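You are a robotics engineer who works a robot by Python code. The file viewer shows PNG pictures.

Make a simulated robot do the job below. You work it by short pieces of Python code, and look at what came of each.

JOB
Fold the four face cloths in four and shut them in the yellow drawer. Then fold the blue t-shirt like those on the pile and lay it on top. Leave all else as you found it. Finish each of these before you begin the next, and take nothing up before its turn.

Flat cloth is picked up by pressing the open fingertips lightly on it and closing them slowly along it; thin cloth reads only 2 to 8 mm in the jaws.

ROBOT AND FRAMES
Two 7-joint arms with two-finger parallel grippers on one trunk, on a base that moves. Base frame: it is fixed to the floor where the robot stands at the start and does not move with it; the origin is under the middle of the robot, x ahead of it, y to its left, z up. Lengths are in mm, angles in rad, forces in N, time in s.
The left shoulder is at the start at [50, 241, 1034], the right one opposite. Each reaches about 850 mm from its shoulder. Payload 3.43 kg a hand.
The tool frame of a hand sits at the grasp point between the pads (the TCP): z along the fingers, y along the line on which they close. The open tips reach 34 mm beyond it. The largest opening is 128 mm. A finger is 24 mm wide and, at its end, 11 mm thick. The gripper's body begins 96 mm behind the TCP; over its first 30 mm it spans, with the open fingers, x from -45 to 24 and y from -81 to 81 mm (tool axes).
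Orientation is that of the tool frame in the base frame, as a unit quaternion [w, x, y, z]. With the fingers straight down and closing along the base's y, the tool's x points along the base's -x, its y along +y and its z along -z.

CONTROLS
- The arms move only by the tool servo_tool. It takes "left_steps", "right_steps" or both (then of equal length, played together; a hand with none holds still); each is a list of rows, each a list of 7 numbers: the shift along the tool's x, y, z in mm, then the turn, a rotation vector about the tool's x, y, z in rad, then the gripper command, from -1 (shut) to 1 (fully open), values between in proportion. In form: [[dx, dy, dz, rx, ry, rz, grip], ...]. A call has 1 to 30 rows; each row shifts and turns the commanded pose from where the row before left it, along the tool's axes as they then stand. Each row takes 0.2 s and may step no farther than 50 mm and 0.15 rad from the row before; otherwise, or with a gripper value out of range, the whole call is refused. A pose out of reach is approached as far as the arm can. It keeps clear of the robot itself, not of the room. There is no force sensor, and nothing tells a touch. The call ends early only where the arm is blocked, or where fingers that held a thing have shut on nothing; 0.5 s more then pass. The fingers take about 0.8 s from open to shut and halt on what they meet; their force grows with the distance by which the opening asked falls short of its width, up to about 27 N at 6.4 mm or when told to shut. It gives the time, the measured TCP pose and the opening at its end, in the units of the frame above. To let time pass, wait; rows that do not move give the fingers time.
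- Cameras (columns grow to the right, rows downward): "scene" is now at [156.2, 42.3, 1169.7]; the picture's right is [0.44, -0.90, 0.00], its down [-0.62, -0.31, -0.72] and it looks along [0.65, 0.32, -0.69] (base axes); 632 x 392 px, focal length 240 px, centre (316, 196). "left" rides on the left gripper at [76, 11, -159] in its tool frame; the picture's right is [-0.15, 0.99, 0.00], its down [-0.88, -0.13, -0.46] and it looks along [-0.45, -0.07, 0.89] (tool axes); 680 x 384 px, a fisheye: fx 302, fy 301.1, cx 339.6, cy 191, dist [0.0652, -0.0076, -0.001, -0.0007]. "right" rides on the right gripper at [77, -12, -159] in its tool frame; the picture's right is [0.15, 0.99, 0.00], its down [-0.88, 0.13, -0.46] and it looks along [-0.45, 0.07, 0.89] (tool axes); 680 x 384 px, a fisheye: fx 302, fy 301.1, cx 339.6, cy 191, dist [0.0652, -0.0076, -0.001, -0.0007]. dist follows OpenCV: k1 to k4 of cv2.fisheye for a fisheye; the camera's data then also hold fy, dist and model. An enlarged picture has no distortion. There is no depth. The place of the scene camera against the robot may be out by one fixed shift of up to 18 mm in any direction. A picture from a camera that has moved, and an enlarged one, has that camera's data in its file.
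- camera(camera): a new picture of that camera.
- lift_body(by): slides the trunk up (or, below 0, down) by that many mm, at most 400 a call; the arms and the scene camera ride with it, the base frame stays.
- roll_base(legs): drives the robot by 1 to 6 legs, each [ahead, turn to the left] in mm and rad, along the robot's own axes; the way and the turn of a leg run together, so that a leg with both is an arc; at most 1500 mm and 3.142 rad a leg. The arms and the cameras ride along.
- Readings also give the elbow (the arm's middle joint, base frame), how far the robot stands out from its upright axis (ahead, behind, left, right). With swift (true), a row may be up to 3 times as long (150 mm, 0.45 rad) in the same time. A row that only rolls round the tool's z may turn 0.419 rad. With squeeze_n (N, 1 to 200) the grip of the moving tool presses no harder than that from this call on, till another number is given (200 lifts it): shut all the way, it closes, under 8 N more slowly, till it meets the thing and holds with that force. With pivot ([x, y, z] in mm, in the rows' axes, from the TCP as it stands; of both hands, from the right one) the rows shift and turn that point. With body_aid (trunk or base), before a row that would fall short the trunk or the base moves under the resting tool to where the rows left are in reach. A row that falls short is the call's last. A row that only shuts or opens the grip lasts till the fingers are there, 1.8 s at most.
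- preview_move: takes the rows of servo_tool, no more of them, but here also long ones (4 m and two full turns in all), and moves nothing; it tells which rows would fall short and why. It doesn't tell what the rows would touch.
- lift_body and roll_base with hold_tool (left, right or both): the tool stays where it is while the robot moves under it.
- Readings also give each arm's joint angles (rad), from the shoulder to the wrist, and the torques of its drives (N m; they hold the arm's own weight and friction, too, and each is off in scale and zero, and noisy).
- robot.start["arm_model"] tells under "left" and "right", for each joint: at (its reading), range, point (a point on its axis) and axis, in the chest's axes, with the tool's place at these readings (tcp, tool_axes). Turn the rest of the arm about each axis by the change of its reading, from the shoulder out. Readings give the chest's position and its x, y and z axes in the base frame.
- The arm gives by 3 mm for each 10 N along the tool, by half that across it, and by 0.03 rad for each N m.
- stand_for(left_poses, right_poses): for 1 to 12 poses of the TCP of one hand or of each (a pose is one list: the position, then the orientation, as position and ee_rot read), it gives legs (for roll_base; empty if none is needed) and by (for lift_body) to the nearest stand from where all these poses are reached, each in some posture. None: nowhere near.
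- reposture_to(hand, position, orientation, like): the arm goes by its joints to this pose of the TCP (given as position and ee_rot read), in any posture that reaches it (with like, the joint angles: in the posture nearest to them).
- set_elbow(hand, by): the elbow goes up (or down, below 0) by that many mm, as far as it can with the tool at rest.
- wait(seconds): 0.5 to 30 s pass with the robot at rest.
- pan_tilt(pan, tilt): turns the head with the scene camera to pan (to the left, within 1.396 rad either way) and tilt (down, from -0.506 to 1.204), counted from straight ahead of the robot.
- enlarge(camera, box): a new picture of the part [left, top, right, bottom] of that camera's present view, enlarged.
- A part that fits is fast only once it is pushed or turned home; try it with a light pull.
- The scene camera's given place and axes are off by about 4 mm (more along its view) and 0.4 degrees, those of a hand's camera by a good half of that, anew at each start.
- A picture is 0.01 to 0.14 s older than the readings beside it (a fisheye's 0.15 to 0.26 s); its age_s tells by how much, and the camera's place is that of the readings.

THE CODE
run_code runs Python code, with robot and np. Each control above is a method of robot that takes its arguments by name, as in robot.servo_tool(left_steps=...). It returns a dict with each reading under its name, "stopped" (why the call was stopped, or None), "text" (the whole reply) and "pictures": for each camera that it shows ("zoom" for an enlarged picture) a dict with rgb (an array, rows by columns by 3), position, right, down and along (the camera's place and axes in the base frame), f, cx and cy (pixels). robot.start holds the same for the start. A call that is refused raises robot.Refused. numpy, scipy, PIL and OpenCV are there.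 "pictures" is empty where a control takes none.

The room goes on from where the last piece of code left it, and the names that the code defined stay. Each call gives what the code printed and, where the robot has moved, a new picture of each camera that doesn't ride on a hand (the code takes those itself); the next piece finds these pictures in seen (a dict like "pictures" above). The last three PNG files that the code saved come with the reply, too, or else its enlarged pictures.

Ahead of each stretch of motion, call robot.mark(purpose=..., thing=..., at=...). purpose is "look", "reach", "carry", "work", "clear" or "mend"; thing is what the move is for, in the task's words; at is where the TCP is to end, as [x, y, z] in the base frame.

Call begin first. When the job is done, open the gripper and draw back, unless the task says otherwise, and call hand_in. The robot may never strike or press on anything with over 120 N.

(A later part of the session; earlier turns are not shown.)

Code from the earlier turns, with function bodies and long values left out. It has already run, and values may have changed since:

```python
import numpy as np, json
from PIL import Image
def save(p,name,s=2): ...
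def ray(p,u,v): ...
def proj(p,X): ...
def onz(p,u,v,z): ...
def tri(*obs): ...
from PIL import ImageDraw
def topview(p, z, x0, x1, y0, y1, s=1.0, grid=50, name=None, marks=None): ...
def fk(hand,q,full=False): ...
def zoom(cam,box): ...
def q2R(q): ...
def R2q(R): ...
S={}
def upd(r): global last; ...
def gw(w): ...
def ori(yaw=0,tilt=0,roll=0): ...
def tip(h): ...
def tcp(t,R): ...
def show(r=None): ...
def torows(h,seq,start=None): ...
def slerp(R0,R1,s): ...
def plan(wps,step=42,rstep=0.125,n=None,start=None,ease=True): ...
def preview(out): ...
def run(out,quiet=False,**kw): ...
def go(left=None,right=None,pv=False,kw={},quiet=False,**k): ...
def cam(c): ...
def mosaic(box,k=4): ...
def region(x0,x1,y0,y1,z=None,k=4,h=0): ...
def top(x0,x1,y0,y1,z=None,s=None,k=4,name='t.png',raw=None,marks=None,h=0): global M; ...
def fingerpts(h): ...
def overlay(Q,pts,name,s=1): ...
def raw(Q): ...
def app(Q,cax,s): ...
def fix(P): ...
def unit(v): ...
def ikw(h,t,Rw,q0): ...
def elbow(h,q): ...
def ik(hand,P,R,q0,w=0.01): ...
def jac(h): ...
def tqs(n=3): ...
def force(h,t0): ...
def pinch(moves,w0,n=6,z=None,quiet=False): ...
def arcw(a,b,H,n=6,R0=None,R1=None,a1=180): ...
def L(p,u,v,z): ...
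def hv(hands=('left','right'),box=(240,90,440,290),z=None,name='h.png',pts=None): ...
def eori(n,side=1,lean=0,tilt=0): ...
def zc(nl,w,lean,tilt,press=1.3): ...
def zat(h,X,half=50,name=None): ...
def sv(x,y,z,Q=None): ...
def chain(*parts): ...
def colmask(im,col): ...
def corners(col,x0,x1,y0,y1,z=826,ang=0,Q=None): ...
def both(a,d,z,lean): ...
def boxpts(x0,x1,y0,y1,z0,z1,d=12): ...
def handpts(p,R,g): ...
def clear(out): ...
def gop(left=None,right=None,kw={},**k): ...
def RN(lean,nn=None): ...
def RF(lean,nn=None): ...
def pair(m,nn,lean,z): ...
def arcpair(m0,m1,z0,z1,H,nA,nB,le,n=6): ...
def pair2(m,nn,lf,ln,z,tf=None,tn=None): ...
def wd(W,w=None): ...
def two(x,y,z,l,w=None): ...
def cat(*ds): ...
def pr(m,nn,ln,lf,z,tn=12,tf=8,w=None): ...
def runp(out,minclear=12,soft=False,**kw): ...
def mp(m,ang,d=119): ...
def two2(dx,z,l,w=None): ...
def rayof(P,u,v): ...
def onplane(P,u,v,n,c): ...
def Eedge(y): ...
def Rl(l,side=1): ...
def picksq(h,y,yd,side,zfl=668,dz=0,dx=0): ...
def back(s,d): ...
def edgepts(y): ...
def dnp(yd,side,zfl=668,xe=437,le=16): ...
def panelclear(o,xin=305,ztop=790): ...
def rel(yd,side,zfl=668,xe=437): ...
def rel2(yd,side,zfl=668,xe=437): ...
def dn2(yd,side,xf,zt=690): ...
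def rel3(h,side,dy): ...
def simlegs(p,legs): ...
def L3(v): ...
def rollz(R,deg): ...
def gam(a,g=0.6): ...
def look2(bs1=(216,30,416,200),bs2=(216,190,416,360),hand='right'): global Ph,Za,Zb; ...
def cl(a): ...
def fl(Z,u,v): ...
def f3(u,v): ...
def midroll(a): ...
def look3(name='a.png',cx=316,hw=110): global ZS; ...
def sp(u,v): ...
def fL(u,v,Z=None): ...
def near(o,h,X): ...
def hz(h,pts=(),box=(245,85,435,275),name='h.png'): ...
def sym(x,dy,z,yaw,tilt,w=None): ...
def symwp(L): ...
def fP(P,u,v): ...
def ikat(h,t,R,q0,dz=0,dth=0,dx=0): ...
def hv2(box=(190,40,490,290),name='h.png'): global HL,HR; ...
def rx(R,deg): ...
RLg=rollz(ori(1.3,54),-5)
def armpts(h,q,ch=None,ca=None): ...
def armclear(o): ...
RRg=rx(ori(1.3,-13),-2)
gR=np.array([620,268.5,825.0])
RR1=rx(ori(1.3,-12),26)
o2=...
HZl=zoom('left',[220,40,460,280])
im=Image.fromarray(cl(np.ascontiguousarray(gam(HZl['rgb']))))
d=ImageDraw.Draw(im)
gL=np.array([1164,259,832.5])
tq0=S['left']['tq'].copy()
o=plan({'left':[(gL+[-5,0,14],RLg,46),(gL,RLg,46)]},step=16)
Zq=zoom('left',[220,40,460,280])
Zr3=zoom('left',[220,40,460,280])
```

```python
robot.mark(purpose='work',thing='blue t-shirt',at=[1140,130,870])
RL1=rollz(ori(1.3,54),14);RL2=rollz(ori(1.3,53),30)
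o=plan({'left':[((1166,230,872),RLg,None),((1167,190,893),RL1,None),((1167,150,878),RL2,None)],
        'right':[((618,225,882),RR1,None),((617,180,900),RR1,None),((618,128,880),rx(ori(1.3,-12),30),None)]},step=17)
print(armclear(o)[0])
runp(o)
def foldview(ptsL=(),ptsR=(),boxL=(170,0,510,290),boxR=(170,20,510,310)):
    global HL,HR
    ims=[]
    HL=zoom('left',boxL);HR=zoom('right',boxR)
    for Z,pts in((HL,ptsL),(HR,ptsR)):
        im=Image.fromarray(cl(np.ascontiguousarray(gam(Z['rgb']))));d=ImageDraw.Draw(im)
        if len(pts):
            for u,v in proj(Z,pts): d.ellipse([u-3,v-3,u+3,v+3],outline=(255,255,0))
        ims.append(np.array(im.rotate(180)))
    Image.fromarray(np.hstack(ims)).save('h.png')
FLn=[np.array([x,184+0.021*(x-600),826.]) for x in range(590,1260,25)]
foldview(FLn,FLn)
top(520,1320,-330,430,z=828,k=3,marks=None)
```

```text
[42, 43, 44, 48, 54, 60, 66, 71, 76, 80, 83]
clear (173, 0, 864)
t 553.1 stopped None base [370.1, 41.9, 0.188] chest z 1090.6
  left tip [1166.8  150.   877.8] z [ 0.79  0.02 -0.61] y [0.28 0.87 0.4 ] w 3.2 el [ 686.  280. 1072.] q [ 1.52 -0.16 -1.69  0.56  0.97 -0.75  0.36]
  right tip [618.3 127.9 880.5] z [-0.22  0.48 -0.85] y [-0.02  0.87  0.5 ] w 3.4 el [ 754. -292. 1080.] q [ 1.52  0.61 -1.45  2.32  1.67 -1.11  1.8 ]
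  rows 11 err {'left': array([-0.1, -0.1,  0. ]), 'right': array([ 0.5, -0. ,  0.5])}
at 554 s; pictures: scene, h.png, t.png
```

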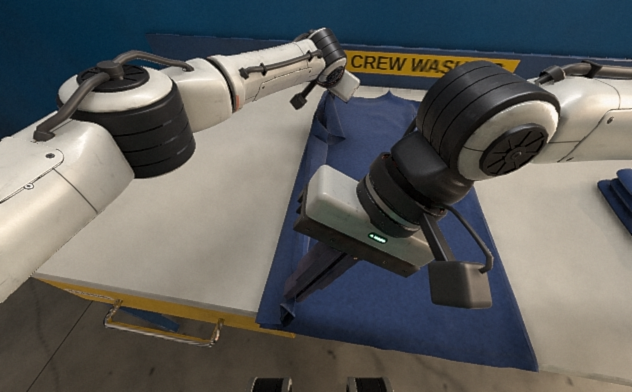

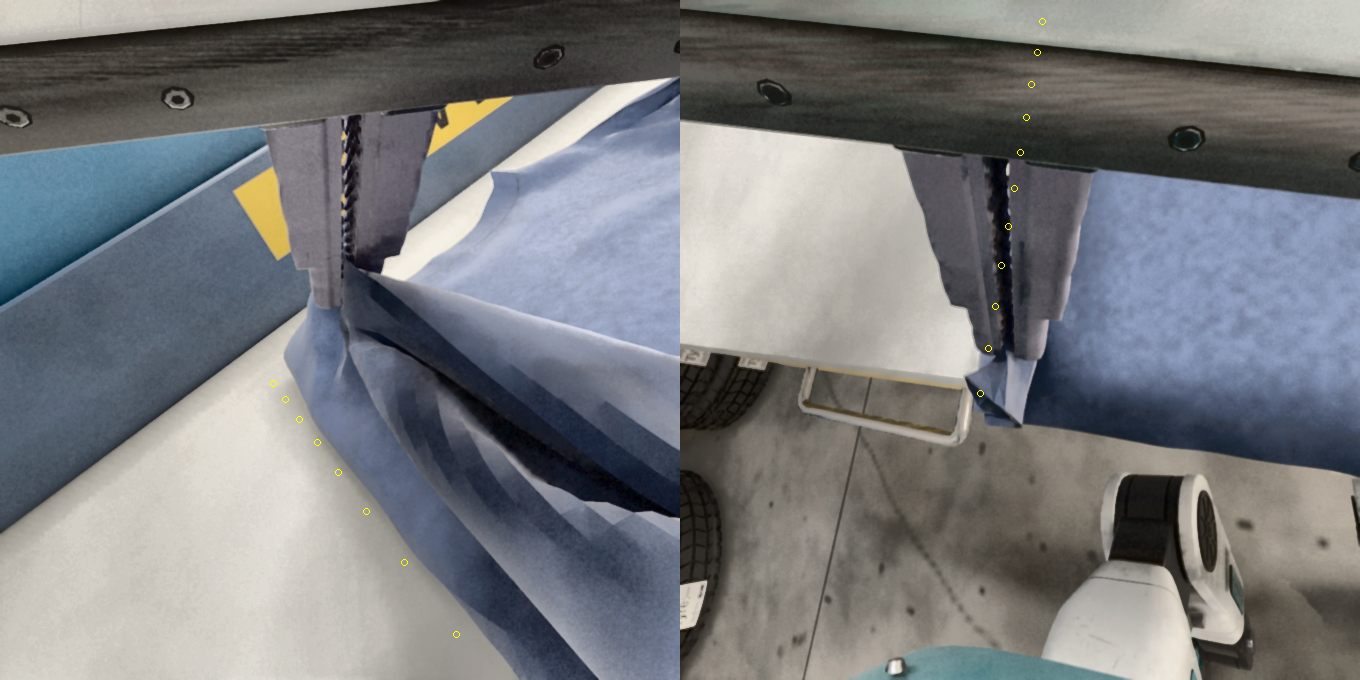

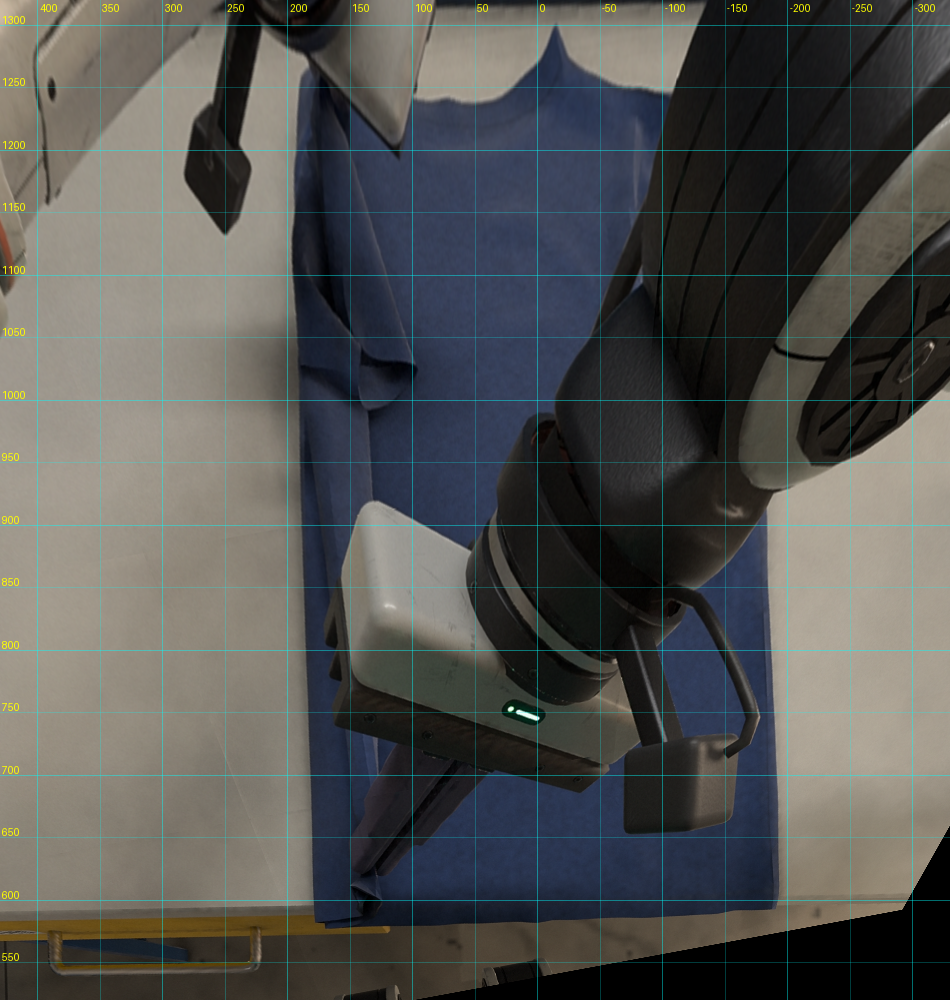

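```python
RL3=rollz(ori(1.3,52),38);RR3=rx(ori(1.3,-12),33)
o=chain(({'left':[((1167,135,862),RL2,None),((1167,127,846),RL3,None)],'right':[((618,113,858),None,None),((618,106,838),RR3,None)]},dict(step=14)),
        ({'left':[((1167,120,847),None,22)],'right':[((618,99,839),None,20)]},dict(n=2,ease=False)),
        ({'left':[((1165,102,853),None,26),((1150,85,890),None,34),((1090,120,945),rollz(ori(-4,48),20),40)],'right':[((618,80,843),None,24),((622,60,875),None,30),((650,10,930),rx(ori(1.3,-8),22),36)]},dict(step=24)))
print(armclear(o)[0],preview(o))
runp(o)
foldview(FLn,FLn)
top(520,1320,-330,430,z=830,k=3,marks=None)
```

```text
[81, 81, 81, 78, 75, 72, 73, 80, 92, 114, 131, 144, 154, 161] left hand would fall short: row 6, 7 (row 6: the arm would meet the robot's body; short by 3.0 mm and 0.0 rad; another posture of the arm reaches the last pose; with body_aid the robot looks for a place from which the rows are in reach)
NOT RUN: left hand would fall short: row 6, 7 (row 6: the arm would meet the robot's body; short by 3.0 mm and 0.0 rad; another posture of the arm reaches the last pose; with body_aid the robot looks for a place from which the rows are in reach) clear (152, 13, 871)
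Traceback (most recent call last):
  File "code193", line 6, in <module>
    runp(o)
    ~~~~^^^
  File "code85", line 7, in runp
    raise RuntimeError('not run')
RuntimeError: not run
at 554 s; pictures: scene
```

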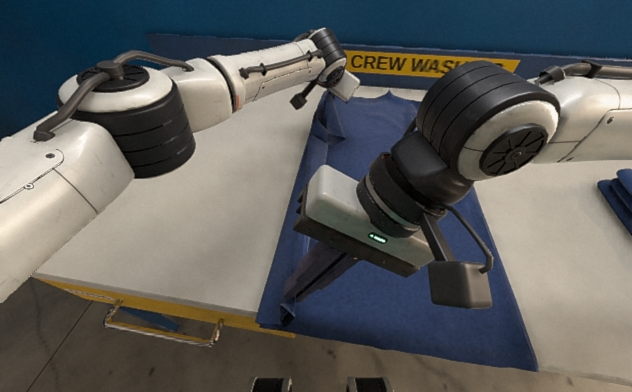

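```python
RL2b=rollz(ori(-3,53),33);RL3=rollz(ori(-6,52),38);RL4=rollz(ori(-12,52),38)
o=chain(({'left':[((1167,135,862),RL2b,None),((1167,127,846),RL3,None)],'right':[((618,113,858),None,None),((618,106,838),RR3,None)]},dict(step=14)),
        ({'left':[((1167,120,847),rollz(ori(-8,52),38),22)],'right':[((618,99,839),None,20)]},dict(n=2,ease=False)),
        ({'left':[((1165,103,853),RL4,26),((1150,92,890),rollz(ori(-14,52),34),34),((1080,130,945),rollz(ori(-14,46),20),40)],'right':[((618,80,843),None,24),((622,60,875),None,30),((650,10,930),rx(ori(1.3,-8),22),36)]},dict(step=24)))
runp(o)
foldview(FLn,FLn)
top(520,1320,-330,430,z=830,k=3,marks=None)
```

```text
clear (179, 13, 871)
t 557.1 stopped None base [370.1, 41.9, 0.188] chest z 1090.3
  left tip [1079.9  130.3  944.3] z [ 0.7  -0.18 -0.69] y [0.46 0.85 0.25] w 39.3 el [ 671.  384. 1122.] q [ 1.68  0.18 -1.61  1.18  1.16 -0.94  0.39]
  right tip [648.9   9.7 929.8] z [-0.15  0.37 -0.92] y [-0.01  0.93  0.37] w 35.5 el [ 697. -385. 1119.] q [ 1.69  0.96 -1.33  2.4   1.99 -1.35  1.62]
  rows 14 err {'left': array([-0.3,  0.5, -0.9]), 'right': array([-1. , -0.3, -0.2])}
at 557 s; pictures: scene, h.png, t.png
```

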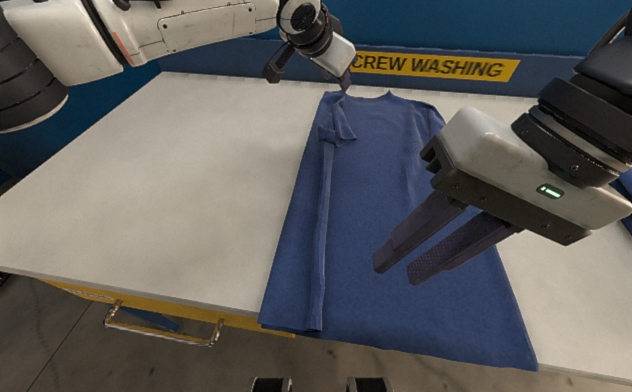

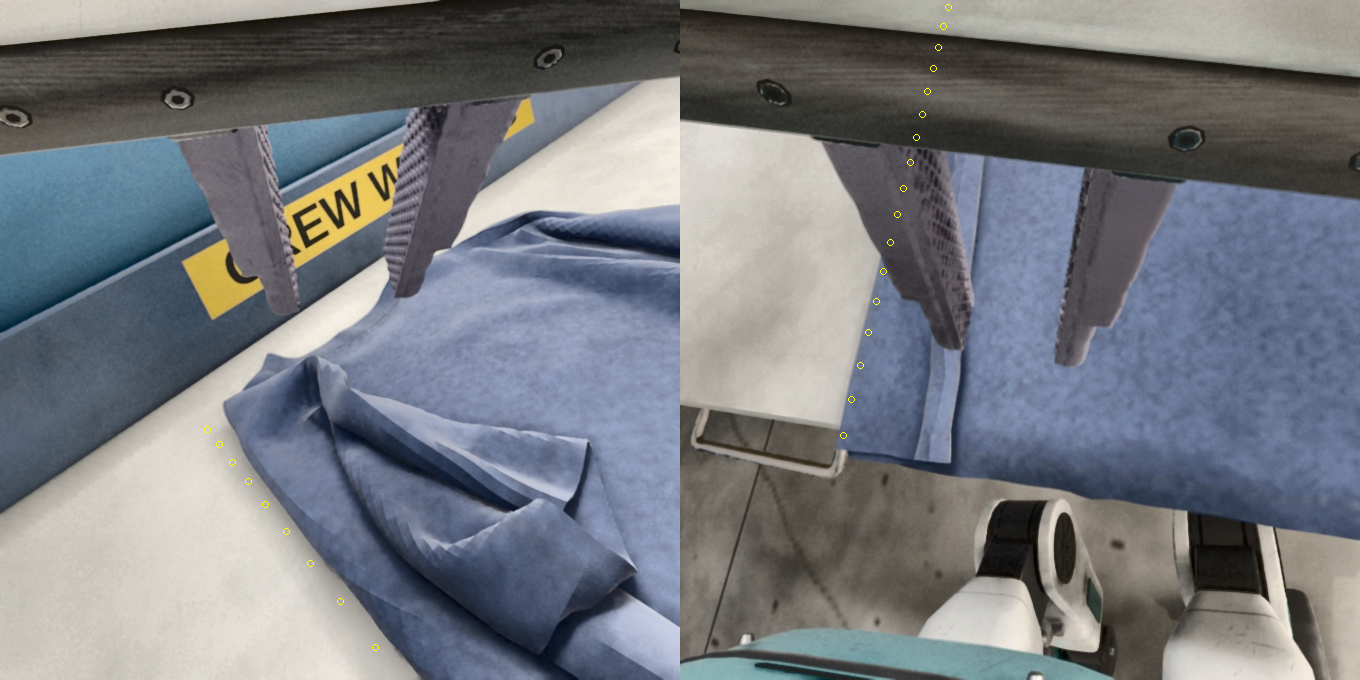

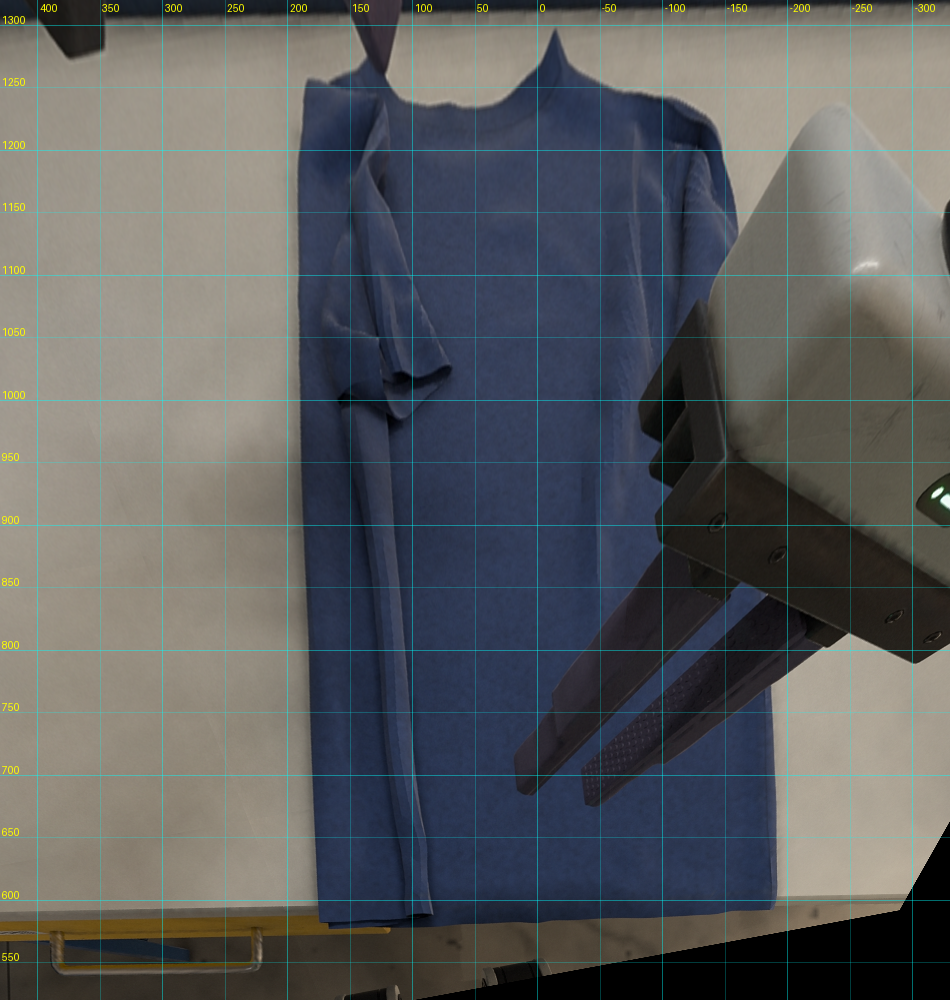

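```python
robot.mark(purpose='reach',thing='blue t-shirt',at=[625,-172,858])
r=upd(robot.roll_base(legs=[[0,float(-0.146-S['base'][2])]]));show(r)
RLh=rx(ori(1.3,-13),2);gH=np.array([630,-176,825.])
RRw=ori(10,52);wR=np.array([1075,-175,888.])
o=plan({'right':[((720,-190,935),rx(ori(4,8),10),40),((900,-240,925),ori(10,34),48),((1020,-205,900),ori(10,48),52),(wR,RRw,52)],
        'left':[((970,0,950),ori(-14,34),40),((800,-20,940),ori(-6,10),40),((680,-110,900),rx(ori(1.3,-8),0),42),(gH+[0,0,30],RLh,42)]},step=38)
print(armclear(o),clear(o),preview(o))
```

```text
t 558.7 stopped None base [366.5, 44.9, -0.147] chest z 1090.3
  left tip [1068.8 -106.1  944.3] z [ 0.61 -0.39 -0.69] y [0.71 0.66 0.25] w 39.3 el [ 765.  266. 1122.] q [ 1.68  0.18 -1.61  1.18  1.17 -0.94  0.39]
  right tip [621.9 -78.8 929.7] z [-0.02  0.4  -0.92] y [0.29 0.88 0.38] w 35.5 el [ 539. -468. 1119.] q [ 1.69  0.96 -1.33  2.4   1.99 -1.35  1.62]
([197, 197, 195, 192, 188, 180, 167, 161, 153, 147, 136, 120, 99, 75, 59, 49, 41, 31, 20, 7], array([ 721.,  115., 1103.]), array([ 865., -212., 1054.])) (33, 15, 919) left hand would fall short: row 20 (row 20: the arm would meet the robot's body; short by 8.0 mm and 0.0 rad; no clear posture reaches the last pose from here; it does with the tool turned by [-0.192, 0.175, 0.052] rad about the base axes; with body_aid the robot looks for a place from which the rows are in reach)
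at 559 s; pictures: scene
```

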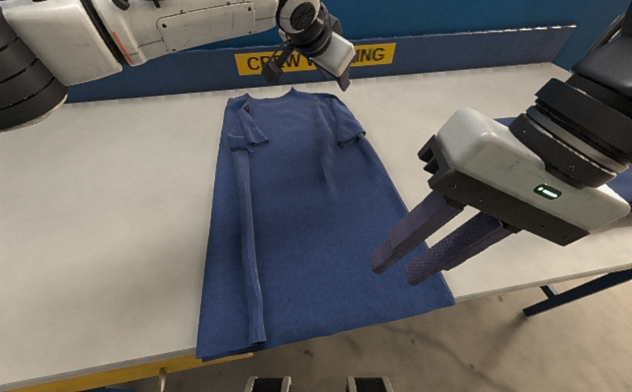

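```python
best=None
for (tl,x,wy,wx) in [(-13,630,-235,1065),(-16,630,-235,1065),(-13,636,-235,1065),(-18,630,-260,1050)]:
    RLh=rx(ori(1.3,tl),2);gH=np.array([x,-180,822.5+12*np.sin(np.radians(-tl))]);wR=np.array([wx,wy,892.])
    o=plan({'right':[((720,-200,935),rx(ori(4,8),10),40),((890,-265,928),ori(10,34),48),((1010,wy-15,902),ori(10,48),52),(wR,RRw,52)],
        'left':[((970,0,950),ori(-14,34),40),((800,-20,940),ori(-6,10),40),((685,-110,900),rx(ori(1.3,-8),0),42),(gH+[0,0,30],RLh,42)]},step=38)
    o2=plan({'left':[(gH,RLh,42)],'right':[(None,None,None)]},start={h:(o[h][-1][0]+34*o[h][-1][1][:,2],o[h][-1][1],o[h][-1][2]) for h in o})
    oo={h:o[h]+o2[h] for h in o}
    print(tl,x,wy,armclear(oo)[0][-4:],clear(oo),preview(oo)[:130])
```

```text
-13 630 -235 [55, 44, 34, 44] (52, 15, 923) left hand would fall short: row 20 (row 20: the arm would meet the robot's body; short by 13.0 mm and 0.017 rad; no clear posture 
-16 630 -235 [52, 41, 29, 38] (43, 20, 923) left hand would fall short: row 20 (row 20: the arm would meet the robot's body; short by 12.0 mm and 0.017 rad; no clear posture 
-13 636 -235 [54, 42, 30, 41] (50, 20, 923) left hand would fall short: row 20 (row 20: the arm would meet the robot's body; short by 12.0 mm and 0.017 rad; no clear posture 
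-18 630 -260 [70, 53, 40, 46] (40, 20, 923) left hand would fall short: row 20 (row 20: the arm would meet the robot's body; short by 10.0 mm and 0.017 rad; no clear posture
at 559 s; pictures: scene
```

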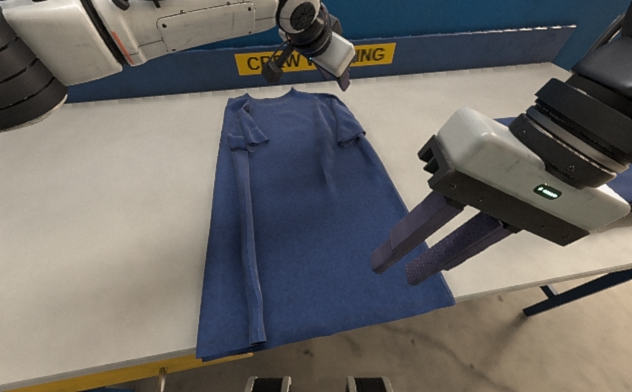

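```python
for (tl,x,ln) in [(-10,626,-1),(-13,626,-1),(-13,626,-2),(-10,626,-2.5)]:
    RLh=rx(ori(1.3,tl),ln);gH=np.array([x,-180,822.5+12*np.sin(np.radians(-tl))]);wR=np.array([1068,-215,892.])
    o=plan({'right':[((720,-200,935),rx(ori(4,8),10),40),((890,-260,928),ori(10,34),48),((1010,-232,902),ori(10,48),52),(wR,RRw,52)],
        'left':[((970,0,950),ori(-14,34),40),((800,-20,940),ori(-6,10),40),((685,-110,900),rx(ori(1.3,-8),-2),42),(gH+[0,0,30],RLh,42)]},step=38)
    o2=plan({'left':[(gH,RLh,42)],'right':[(None,None,None)]},start={h:(o[h][-1][0]+34*o[h][-1][1][:,2],o[h][-1][1],o[h][-1][2]) for h in o})
    oo={h:o[h]+o2[h] for h in o}
    print(tl,x,ln,armclear(oo)[0][-4:],clear(oo),preview(oo)[:130])
top(560,760,-260,-100,z=826,k=5)
```

```text
-10 626 -1 [54, 45, 35, 43] (43, 15, 923) every row is in reach
-13 626 -1 [50, 41, 32, 41] (43, 15, 923) every row is in reach
-13 626 -2 [52, 43, 34, 43] (43, 15, 923) every row is in reach
-10 626 -2.5 [56, 48, 40, 47] (43, 15, 923) every row is in reach
at 559 s; pictures: scene, t.png
```

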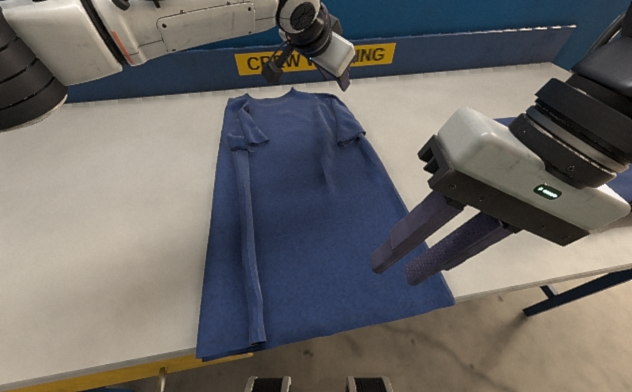

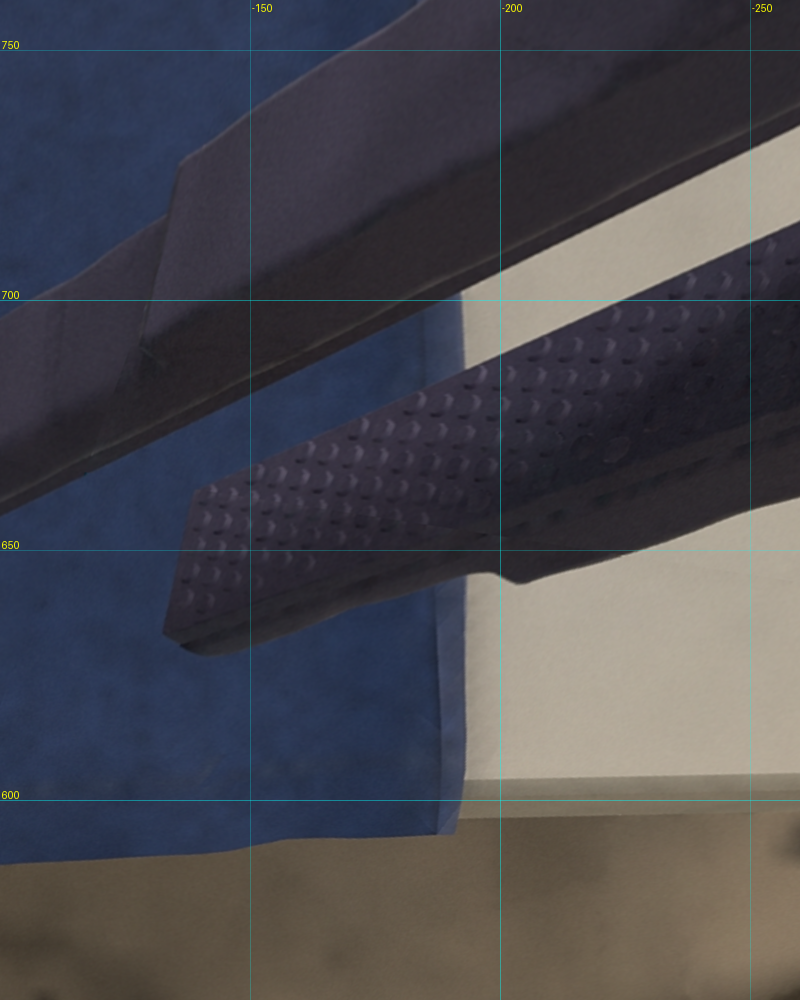

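```python
RLh=rx(ori(1.3,-11),0);gH=np.array([627,-176.5,824.6])
o=plan({'right':[((720,-200,935),rx(ori(4,8),10),40),((890,-260,928),ori(10,34),48),((1010,-232,902),ori(10,48),52),(wR,RRw,52)],
    'left':[((970,0,950),ori(-14,34),40),((800,-20,940),ori(-6,10),40),((685,-110,900),rx(ori(1.3,-8),-2),42),(gH+[0,0,26],RLh,42)]},step=38)
runp(o)
hv(('left',),box=(220,60,460,300),z=825)
print(preview(plan({'left':[(gH,RLh,42)]})))
```

```text
clear (43, 15, 923)
t 563.2 stopped None base [366.4, 44.9, -0.147] chest z 1090.6
  left tip [ 625.6 -176.4  850.6] z [-0.19 -0.   -0.98] y [-0.02  1.    0.  ] w 42.2 el [ 725.  120. 1101.] q [ 1.6  -0.31 -1.52  1.33  1.78 -1.57  1.82]
  right tip [1068.  -214.5  892.9] z [ 0.78  0.14 -0.62] y [-0.17  0.98 -0.  ] w 51.5 el [ 606. -415. 1055.] q [ 1.42  0.68 -1.44  1.48  0.94 -0.81  0.67]
  rows 20 err {'right': array([-0. ,  0.6,  0.9]), 'left': array([-1.3, -0. ,  0. ])}
every row is in reach
at 563 s; pictures: scene, h.png
```

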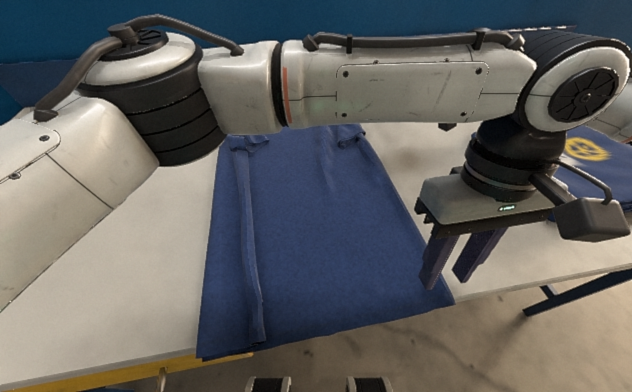

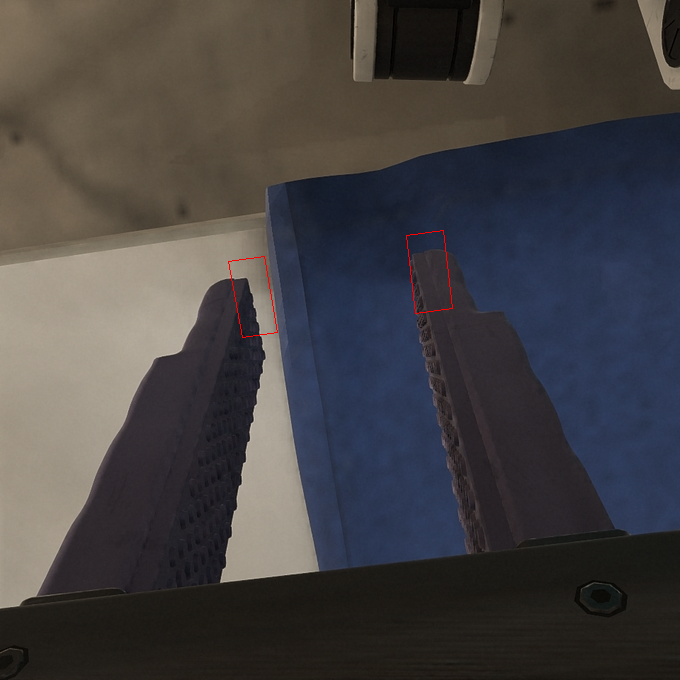

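```python
gH=np.array([627,-177.5,824.4])
gop(left=[(gH+[0,0,9],RLh,43),(gH,RLh,43)],step=14)
pinch({'left':[0,9,0]},43,n=5)
Zq=zoom('left',[230,70,450,290])
if S['left']['w']>2:
    robot.mark(purpose='reach',thing='blue t-shirt',at=[1150,-143,852])
    RL1=rx(ori(1.3,-12),-26);RRg=rollz(ori(1.3,54),5);gW=np.array([1174,-145,832.5])
    o=plan({'right':[((1095,-185,888),ori(7,53),52),(gW+[-14,0,38],RRg,48)],'left':[((627,-162,837),rx(ori(1.3,-12),-14),None),((626,-157,845),RL1,None)]},step=26,rstep=0.09)
    print(armclear(o)[0]);runp(o)
    HZr=zoom('right',[220,40,460,280]);im=Image.fromarray(cl(np.ascontiguousarray(gam(HZr['rgb']))));d=ImageDraw.Draw(im)
    for sy in(-34,-23,23,34):
        u,v=proj(HZr,[gW+sy*RRg[:,1]+12*RRg[:,0]])[0];d.ellipse([u-3,v-3,u+3,v+3],outline=(255,255,0))
    Zr3=zoom('left',[230,70,450,290])
    Image.fromarray(np.hstack([cl(np.ascontiguousarray(gam(Zr3['rgb'])[::-1,::-1])),np.array(im.rotate(180))])).save('h.png')
```

```text
clear (66, 2, 923)
t 564.2 stopped None base [366.4, 44.8, -0.147] chest z 1090.4
  left tip [ 627.6 -177.1  824.6] z [-0.19 -0.   -0.98] y [-0.02  1.    0.  ] w 42.2 el [ 725.  120. 1086.] q [ 1.56 -0.31 -1.56  1.32  1.74 -1.54  1.81]
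  right tip [1068.  -215.   892.6] z [ 0.78  0.14 -0.62] y [-0.17  0.98 -0.  ] w 51.5 el [ 606. -415. 1055.] q [ 1.42  0.68 -1.44  1.48  0.94 -0.81  0.67]
  rows 3 err {'left': array([0.7, 0.3, 0.2])}
t 570.8 stopped None base [366.4, 44.8, -0.147] chest z 1090.4
  left tip [ 627.8 -168.9  824.9] z [-0.19 -0.01 -0.98] y [-0.02  1.   -0.  ] w 4.5 el [ 730.  129. 1086.] q [ 1.56 -0.28 -1.56  1.38  1.74 -1.53  1.83]
  right tip [1068.  -214.9  892.6] z [ 0.78  0.14 -0.62] y [-0.17  0.98 -0.  ] w 51.5 el [ 606. -415. 1055.] q [ 1.42  0.68 -1.44  1.48  0.94 -0.81  0.67]
  rows 7 err {'left': array([ 0.1, -0.5,  0.3])}
[52, 56, 64, 69, 68, 63, 53]
clear (76, 0, 892)
t 572.8 stopped None base [366.4, 44.8, -0.147] chest z 1089.9
  left tip [ 625.7 -156.5  844.8] z [-0.2  -0.43 -0.88] y [-0.02  0.9  -0.43] w 4.3 el [ 764.  247. 1058.] q [ 1.46  0.12 -1.5   1.9   1.53 -1.16  1.89]
  right tip [1160.  -144.2  870.4] z [ 0.81  0.02 -0.59] y [0.03 1.   0.08] w 48.5 el [ 677. -292. 1038.] q [ 1.39  0.22 -1.42  0.93  0.75 -0.78  0.89]
  rows 7 err {'right': array([-0. ,  0.6, -0.2]), 'left': array([-0.2,  0.4, -0.2])}
at 573 s; pictures: scene, h.png
```

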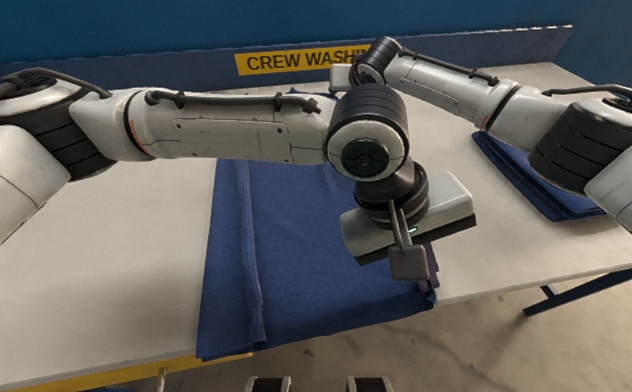

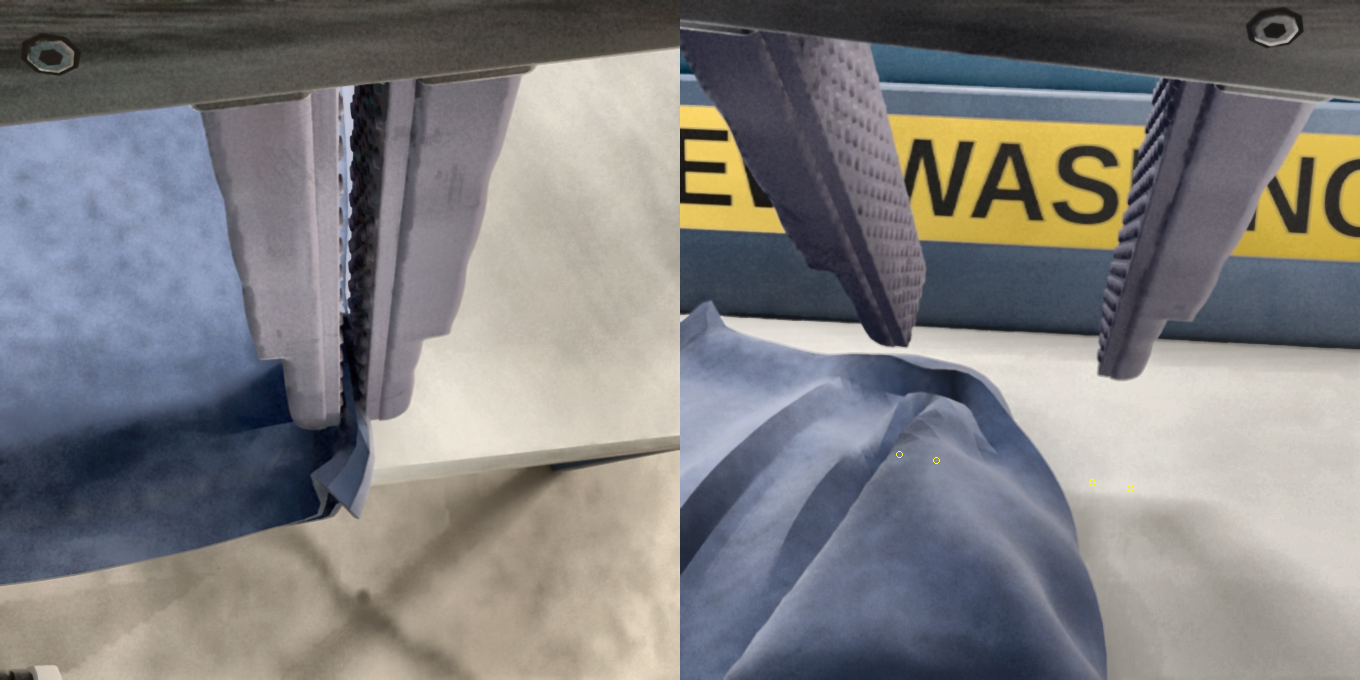

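```python
gW=np.array([1174,-143,832.5])
gop(right=[(gW+[-5,0,14],RRg,46),(gW,RRg,46)],step=16)
pinch({'right':[0,10,0]},46,n=5)
Zr3=zoom('right',[220,40,460,280]);Image.fromarray(cl(np.ascontiguousarray(gam(Zr3['rgb'][::-1,::-1])))).save('h.png')
```

```text
clear (164, 0, 854)
t 574.1 stopped None base [366.4, 44.8, -0.147] chest z 1089.9
  left tip [ 625.5 -156.6  844.9] z [-0.2  -0.43 -0.88] y [-0.02  0.9  -0.43] w 4.3 el [ 764.  247. 1059.] q [ 1.47  0.12 -1.5   1.9   1.53 -1.16  1.89]
  right tip [1173.6 -143.7  833. ] z [ 0.81  0.02 -0.59] y [0.03 1.   0.07] w 45.5 el [ 680. -266. 1022.] q [ 1.34  0.13 -1.43  0.76  0.74 -0.68  0.84]
  rows 3 err {'right': array([-0.4, -0.6,  0.5])}
t 576.9 stopped None base [366.4, 44.8, -0.147] chest z 1089.9
  left tip [ 625.6 -156.5  844.9] z [-0.2  -0.43 -0.88] y [-0.02  0.9  -0.43] w 4.3 el [ 764.  247. 1059.] q [ 1.47  0.12 -1.5   1.9   1.53 -1.16  1.89]
  right tip [1174.  -133.8  833.4] z [ 0.81  0.02 -0.59] y [0.03 1.   0.07] w 3.8 el [ 682. -259. 1022.] q [ 1.34  0.11 -1.42  0.74  0.73 -0.68  0.85]
  rows 7 err {'right': array([ 0.4, -0.3,  0.3])}
at 577 s; pictures: scene, h.png
```

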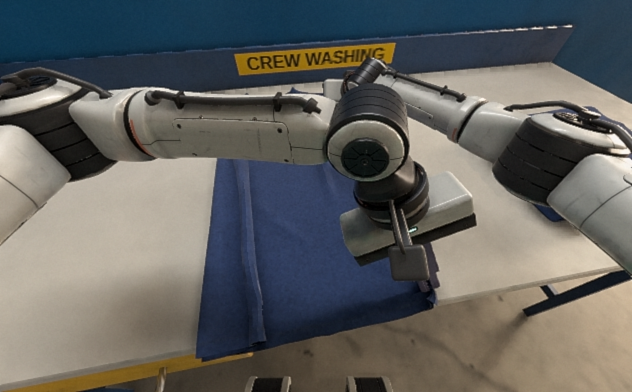

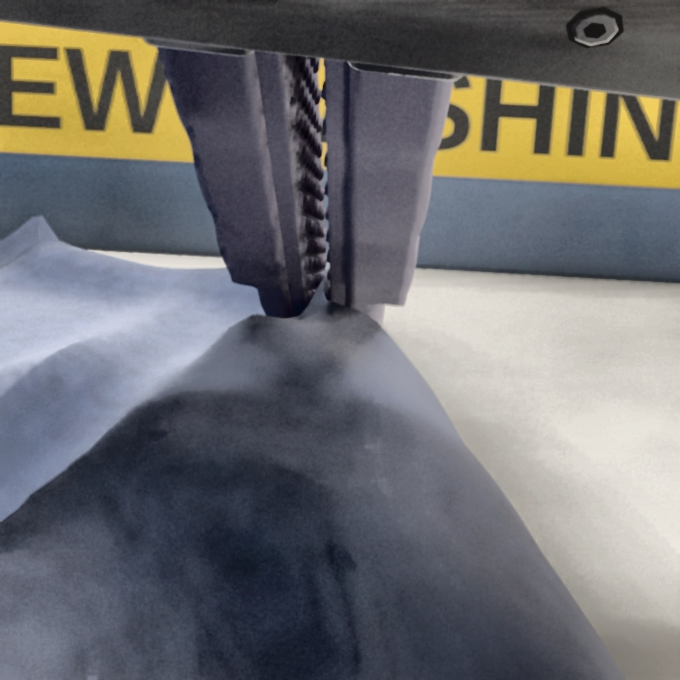

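```python
robot.mark(purpose='work',thing='blue t-shirt',at=[1150,-28,868])
RW1=rollz(ori(2.3,54),-14);RW2=rollz(ori(4,53),-30)
o=plan({'right':[((1175,-118,868),RRg,None),((1176,-84,886),RW1,None),((1176,-49,873),RW2,None)],
        'left':[((625,-138,874),RL1,None),((624,-98,888),RL1,None),((624,-56,872),rx(ori(1.3,-12),-30),None)]},step=17)
print(armclear(o)[0])
runp(o)
FRn=[np.array([x,-101+0.021*(x-600),826.]) for x in range(590,1260,25)]
foldview(FRn,FRn,boxL=(170,20,510,310),boxR=(170,0,510,290))
top(520,1320,-330,430,z=828,k=3,marks=None)
```

```text
[26, 28, 32, 39, 48, 56, 64, 70, 74]
clear (175, 0, 866)
t 579.2 stopped None base [366.4, 44.8, -0.147] chest z 1090.0
  left tip [623.6 -56.2 871. ] z [-0.2  -0.49 -0.85] y [-0.02  0.87 -0.5 ] w 4.3 el [ 752.  364. 1055.] q [ 1.44  0.5  -1.41  2.26  1.57 -1.17  1.87]
  right tip [1176.   -48.8  872. ] z [ 0.79  0.05 -0.61] y [-0.36  0.84 -0.4 ] w 3.8 el [ 693. -196. 1057.] q [ 1.46 -0.1  -1.53  0.58  0.9  -0.73  0.21]
  rows 9 err {'right': array([ 0.1,  0.3, -0.9]), 'left': array([-0.4, -0.3, -0.9])}
at 580 s; pictures: scene, h.png, t.png
```

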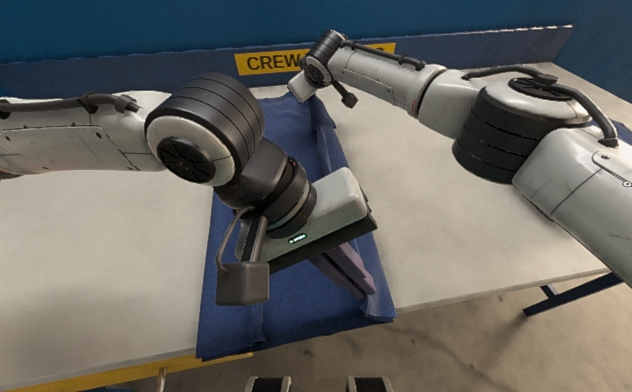

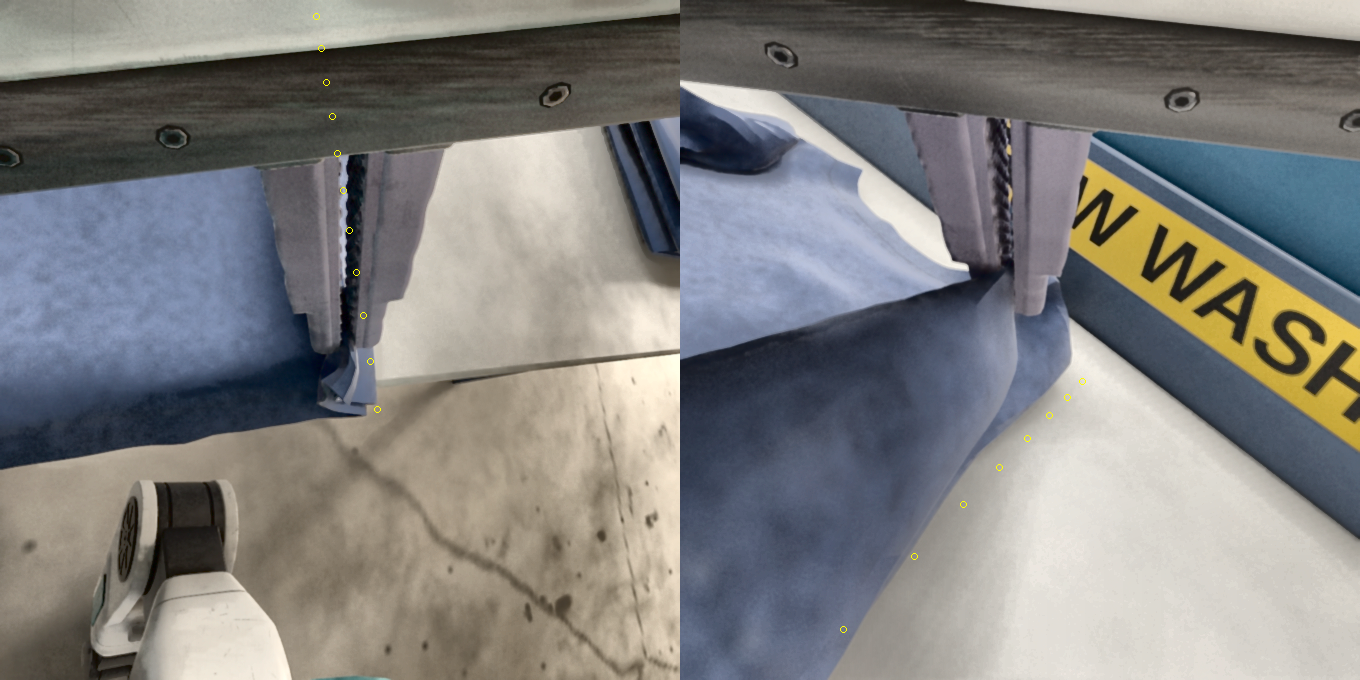

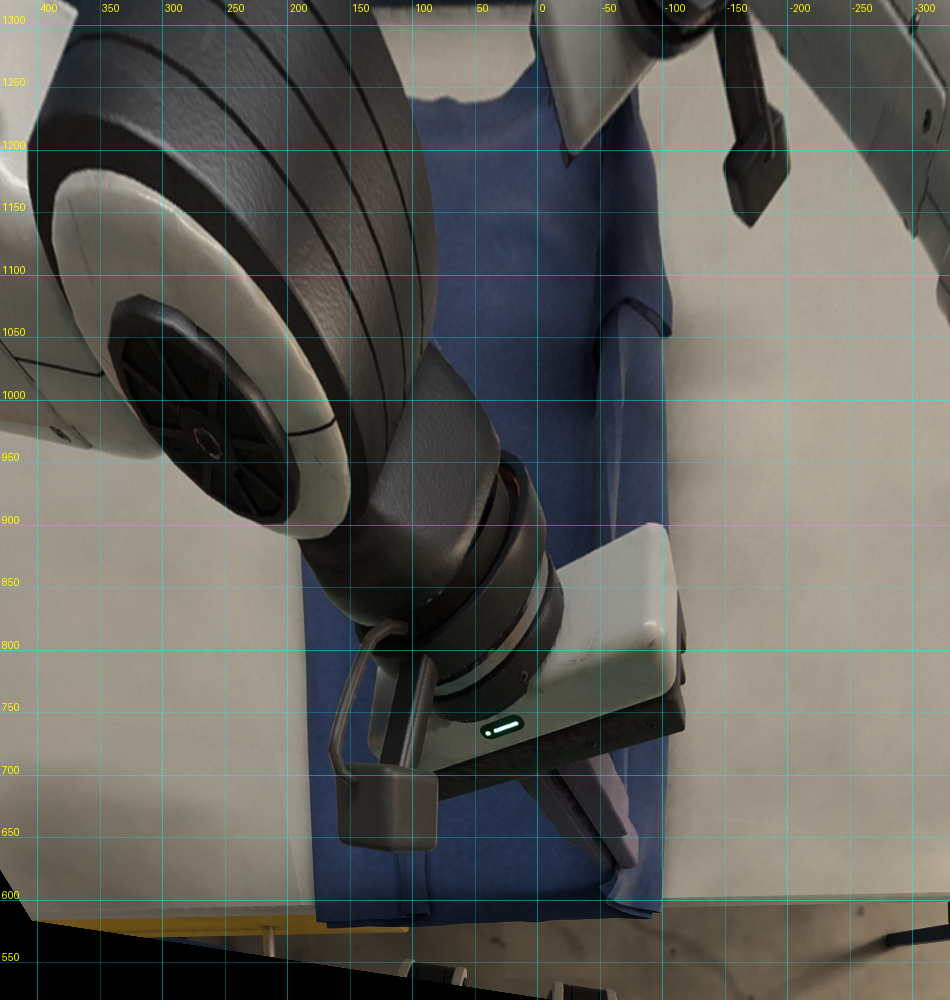

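```python
RW2b=rollz(ori(6,53),-33);RW3=rollz(ori(8,52),-38);RW4=rollz(ori(14,52),-38);RL3=rx(ori(1.3,-12),-33)
o=chain(({'right':[((1176,-36,860),RW2b,None),((1176,-29,846),RW3,None)],'left':[((624,-43,855),None,None),((624,-36,838),RL3,None)]},dict(step=14)),
        ({'right':[((1176,-22,847),rollz(ori(10,52),-38),22)],'left':[((624,-29,839),None,20)]},dict(n=2,ease=False)),
        ({'right':[((1174,-5,853),RW4,26),((1158,6,890),rollz(ori(16,52),-34),34),((1085,-40,945),rollz(ori(16,46),-20),40)],'left':[((624,-10,843),None,24),((628,10,875),None,30),((655,70,930),rx(ori(1.3,-8),-22),36)]},dict(step=24)))
runp(o)
foldview(FRn,FRn,boxL=(170,20,510,310),boxR=(170,0,510,290))
top(520,1320,-330,430,z=830,k=3,marks=None)
```

```text
clear (177, 13, 871)
t 582.9 stopped None base [366.5, 44.9, -0.147] chest z 1090.4
  left tip [655.6  70.6 930.1] z [-0.13 -0.38 -0.92] y [-0.02  0.92 -0.38] w 35.4 el [ 704.  464. 1101.] q [ 1.59  0.86 -1.23  2.35  1.92 -1.4   1.67]
  right tip [1085.2  -39.7  945.5] z [ 0.7   0.2  -0.69] y [-0.48  0.84 -0.25] w 40.2 el [ 680. -296. 1092.] q [ 1.57  0.23 -1.42  1.2   1.06 -1.03  0.29]
  rows 14 err {'right': array([0. , 0.3, 0.4]), 'left': array([ 0.6,  0.8, -0. ])}
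at 583 s; pictures: scene, h.png, t.png
```

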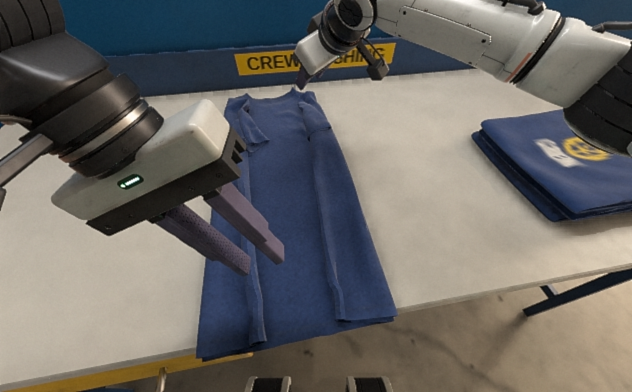

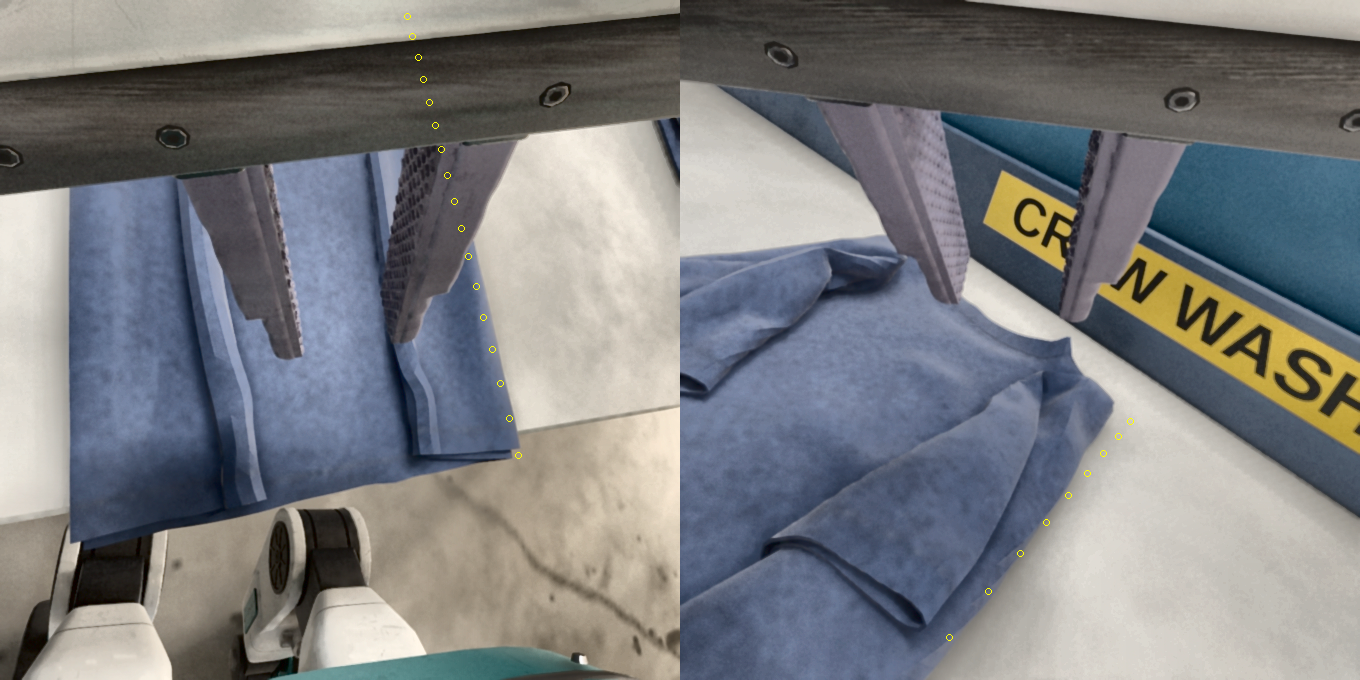

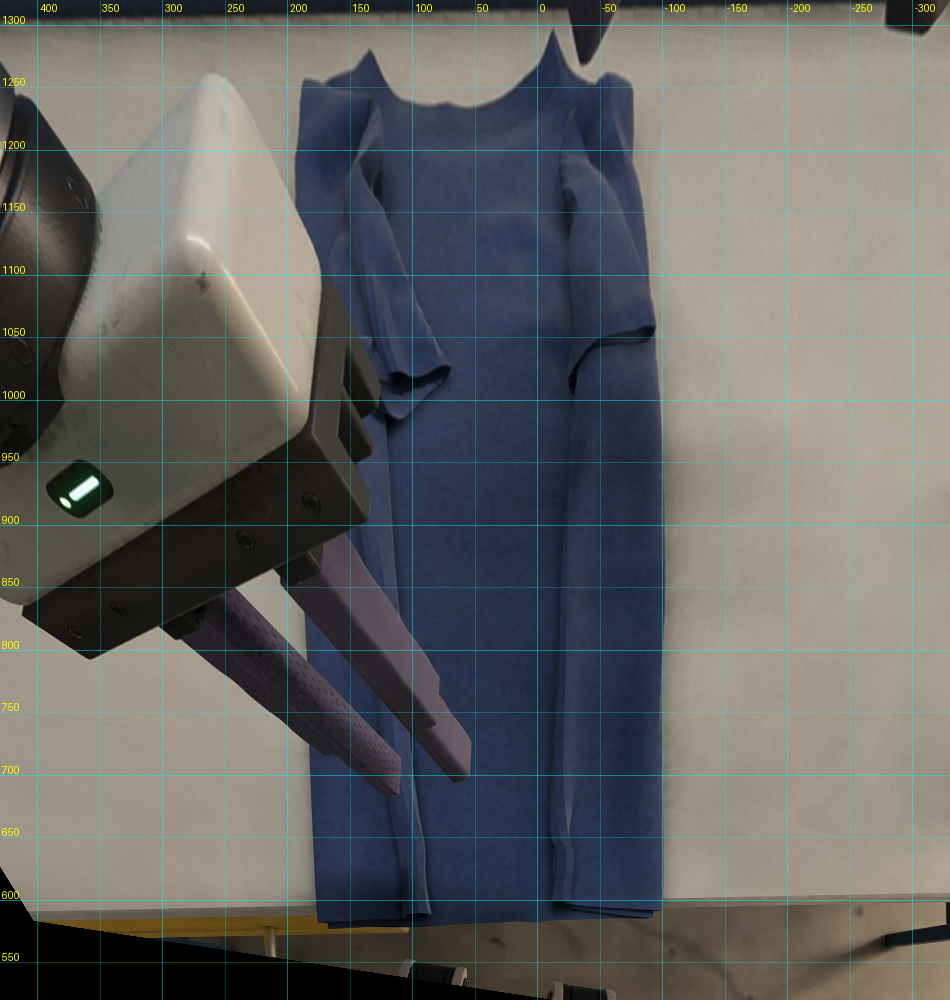

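```python
robot.mark(purpose='reach',thing='blue t-shirt',at=[680,135,862])
b=np.array(S['base'],float);lg=[[-245.,float(0.022-b[2])]];print(simlegs(b,lg))
r=upd(robot.lift_body(by=130))
r=upd(robot.roll_base(legs=lg));show(r)
```

```text
[1.22269247e+02 6.01843287e+01 2.20000000e-02]
t 587.0 stopped None base [129.3, 57.8, 0.015] chest z 1218.2
  left tip [ 403.2  134.5 1059.9] z [-0.07 -0.4  -0.92] y [-0.17  0.91 -0.38] w 35.4 el [ 385.  531. 1235.] q [ 1.62  0.86 -1.26  2.35  1.94 -1.39  1.67]
  right tip [ 845.5   97.4 1075.3] z [ 0.65  0.31 -0.69] y [-0.62  0.75 -0.25] w 40.2 el [ 489. -223. 1224.] q [ 1.58  0.23 -1.44  1.2   1.08 -1.02  0.29]
at 587 s; pictures: scene
```

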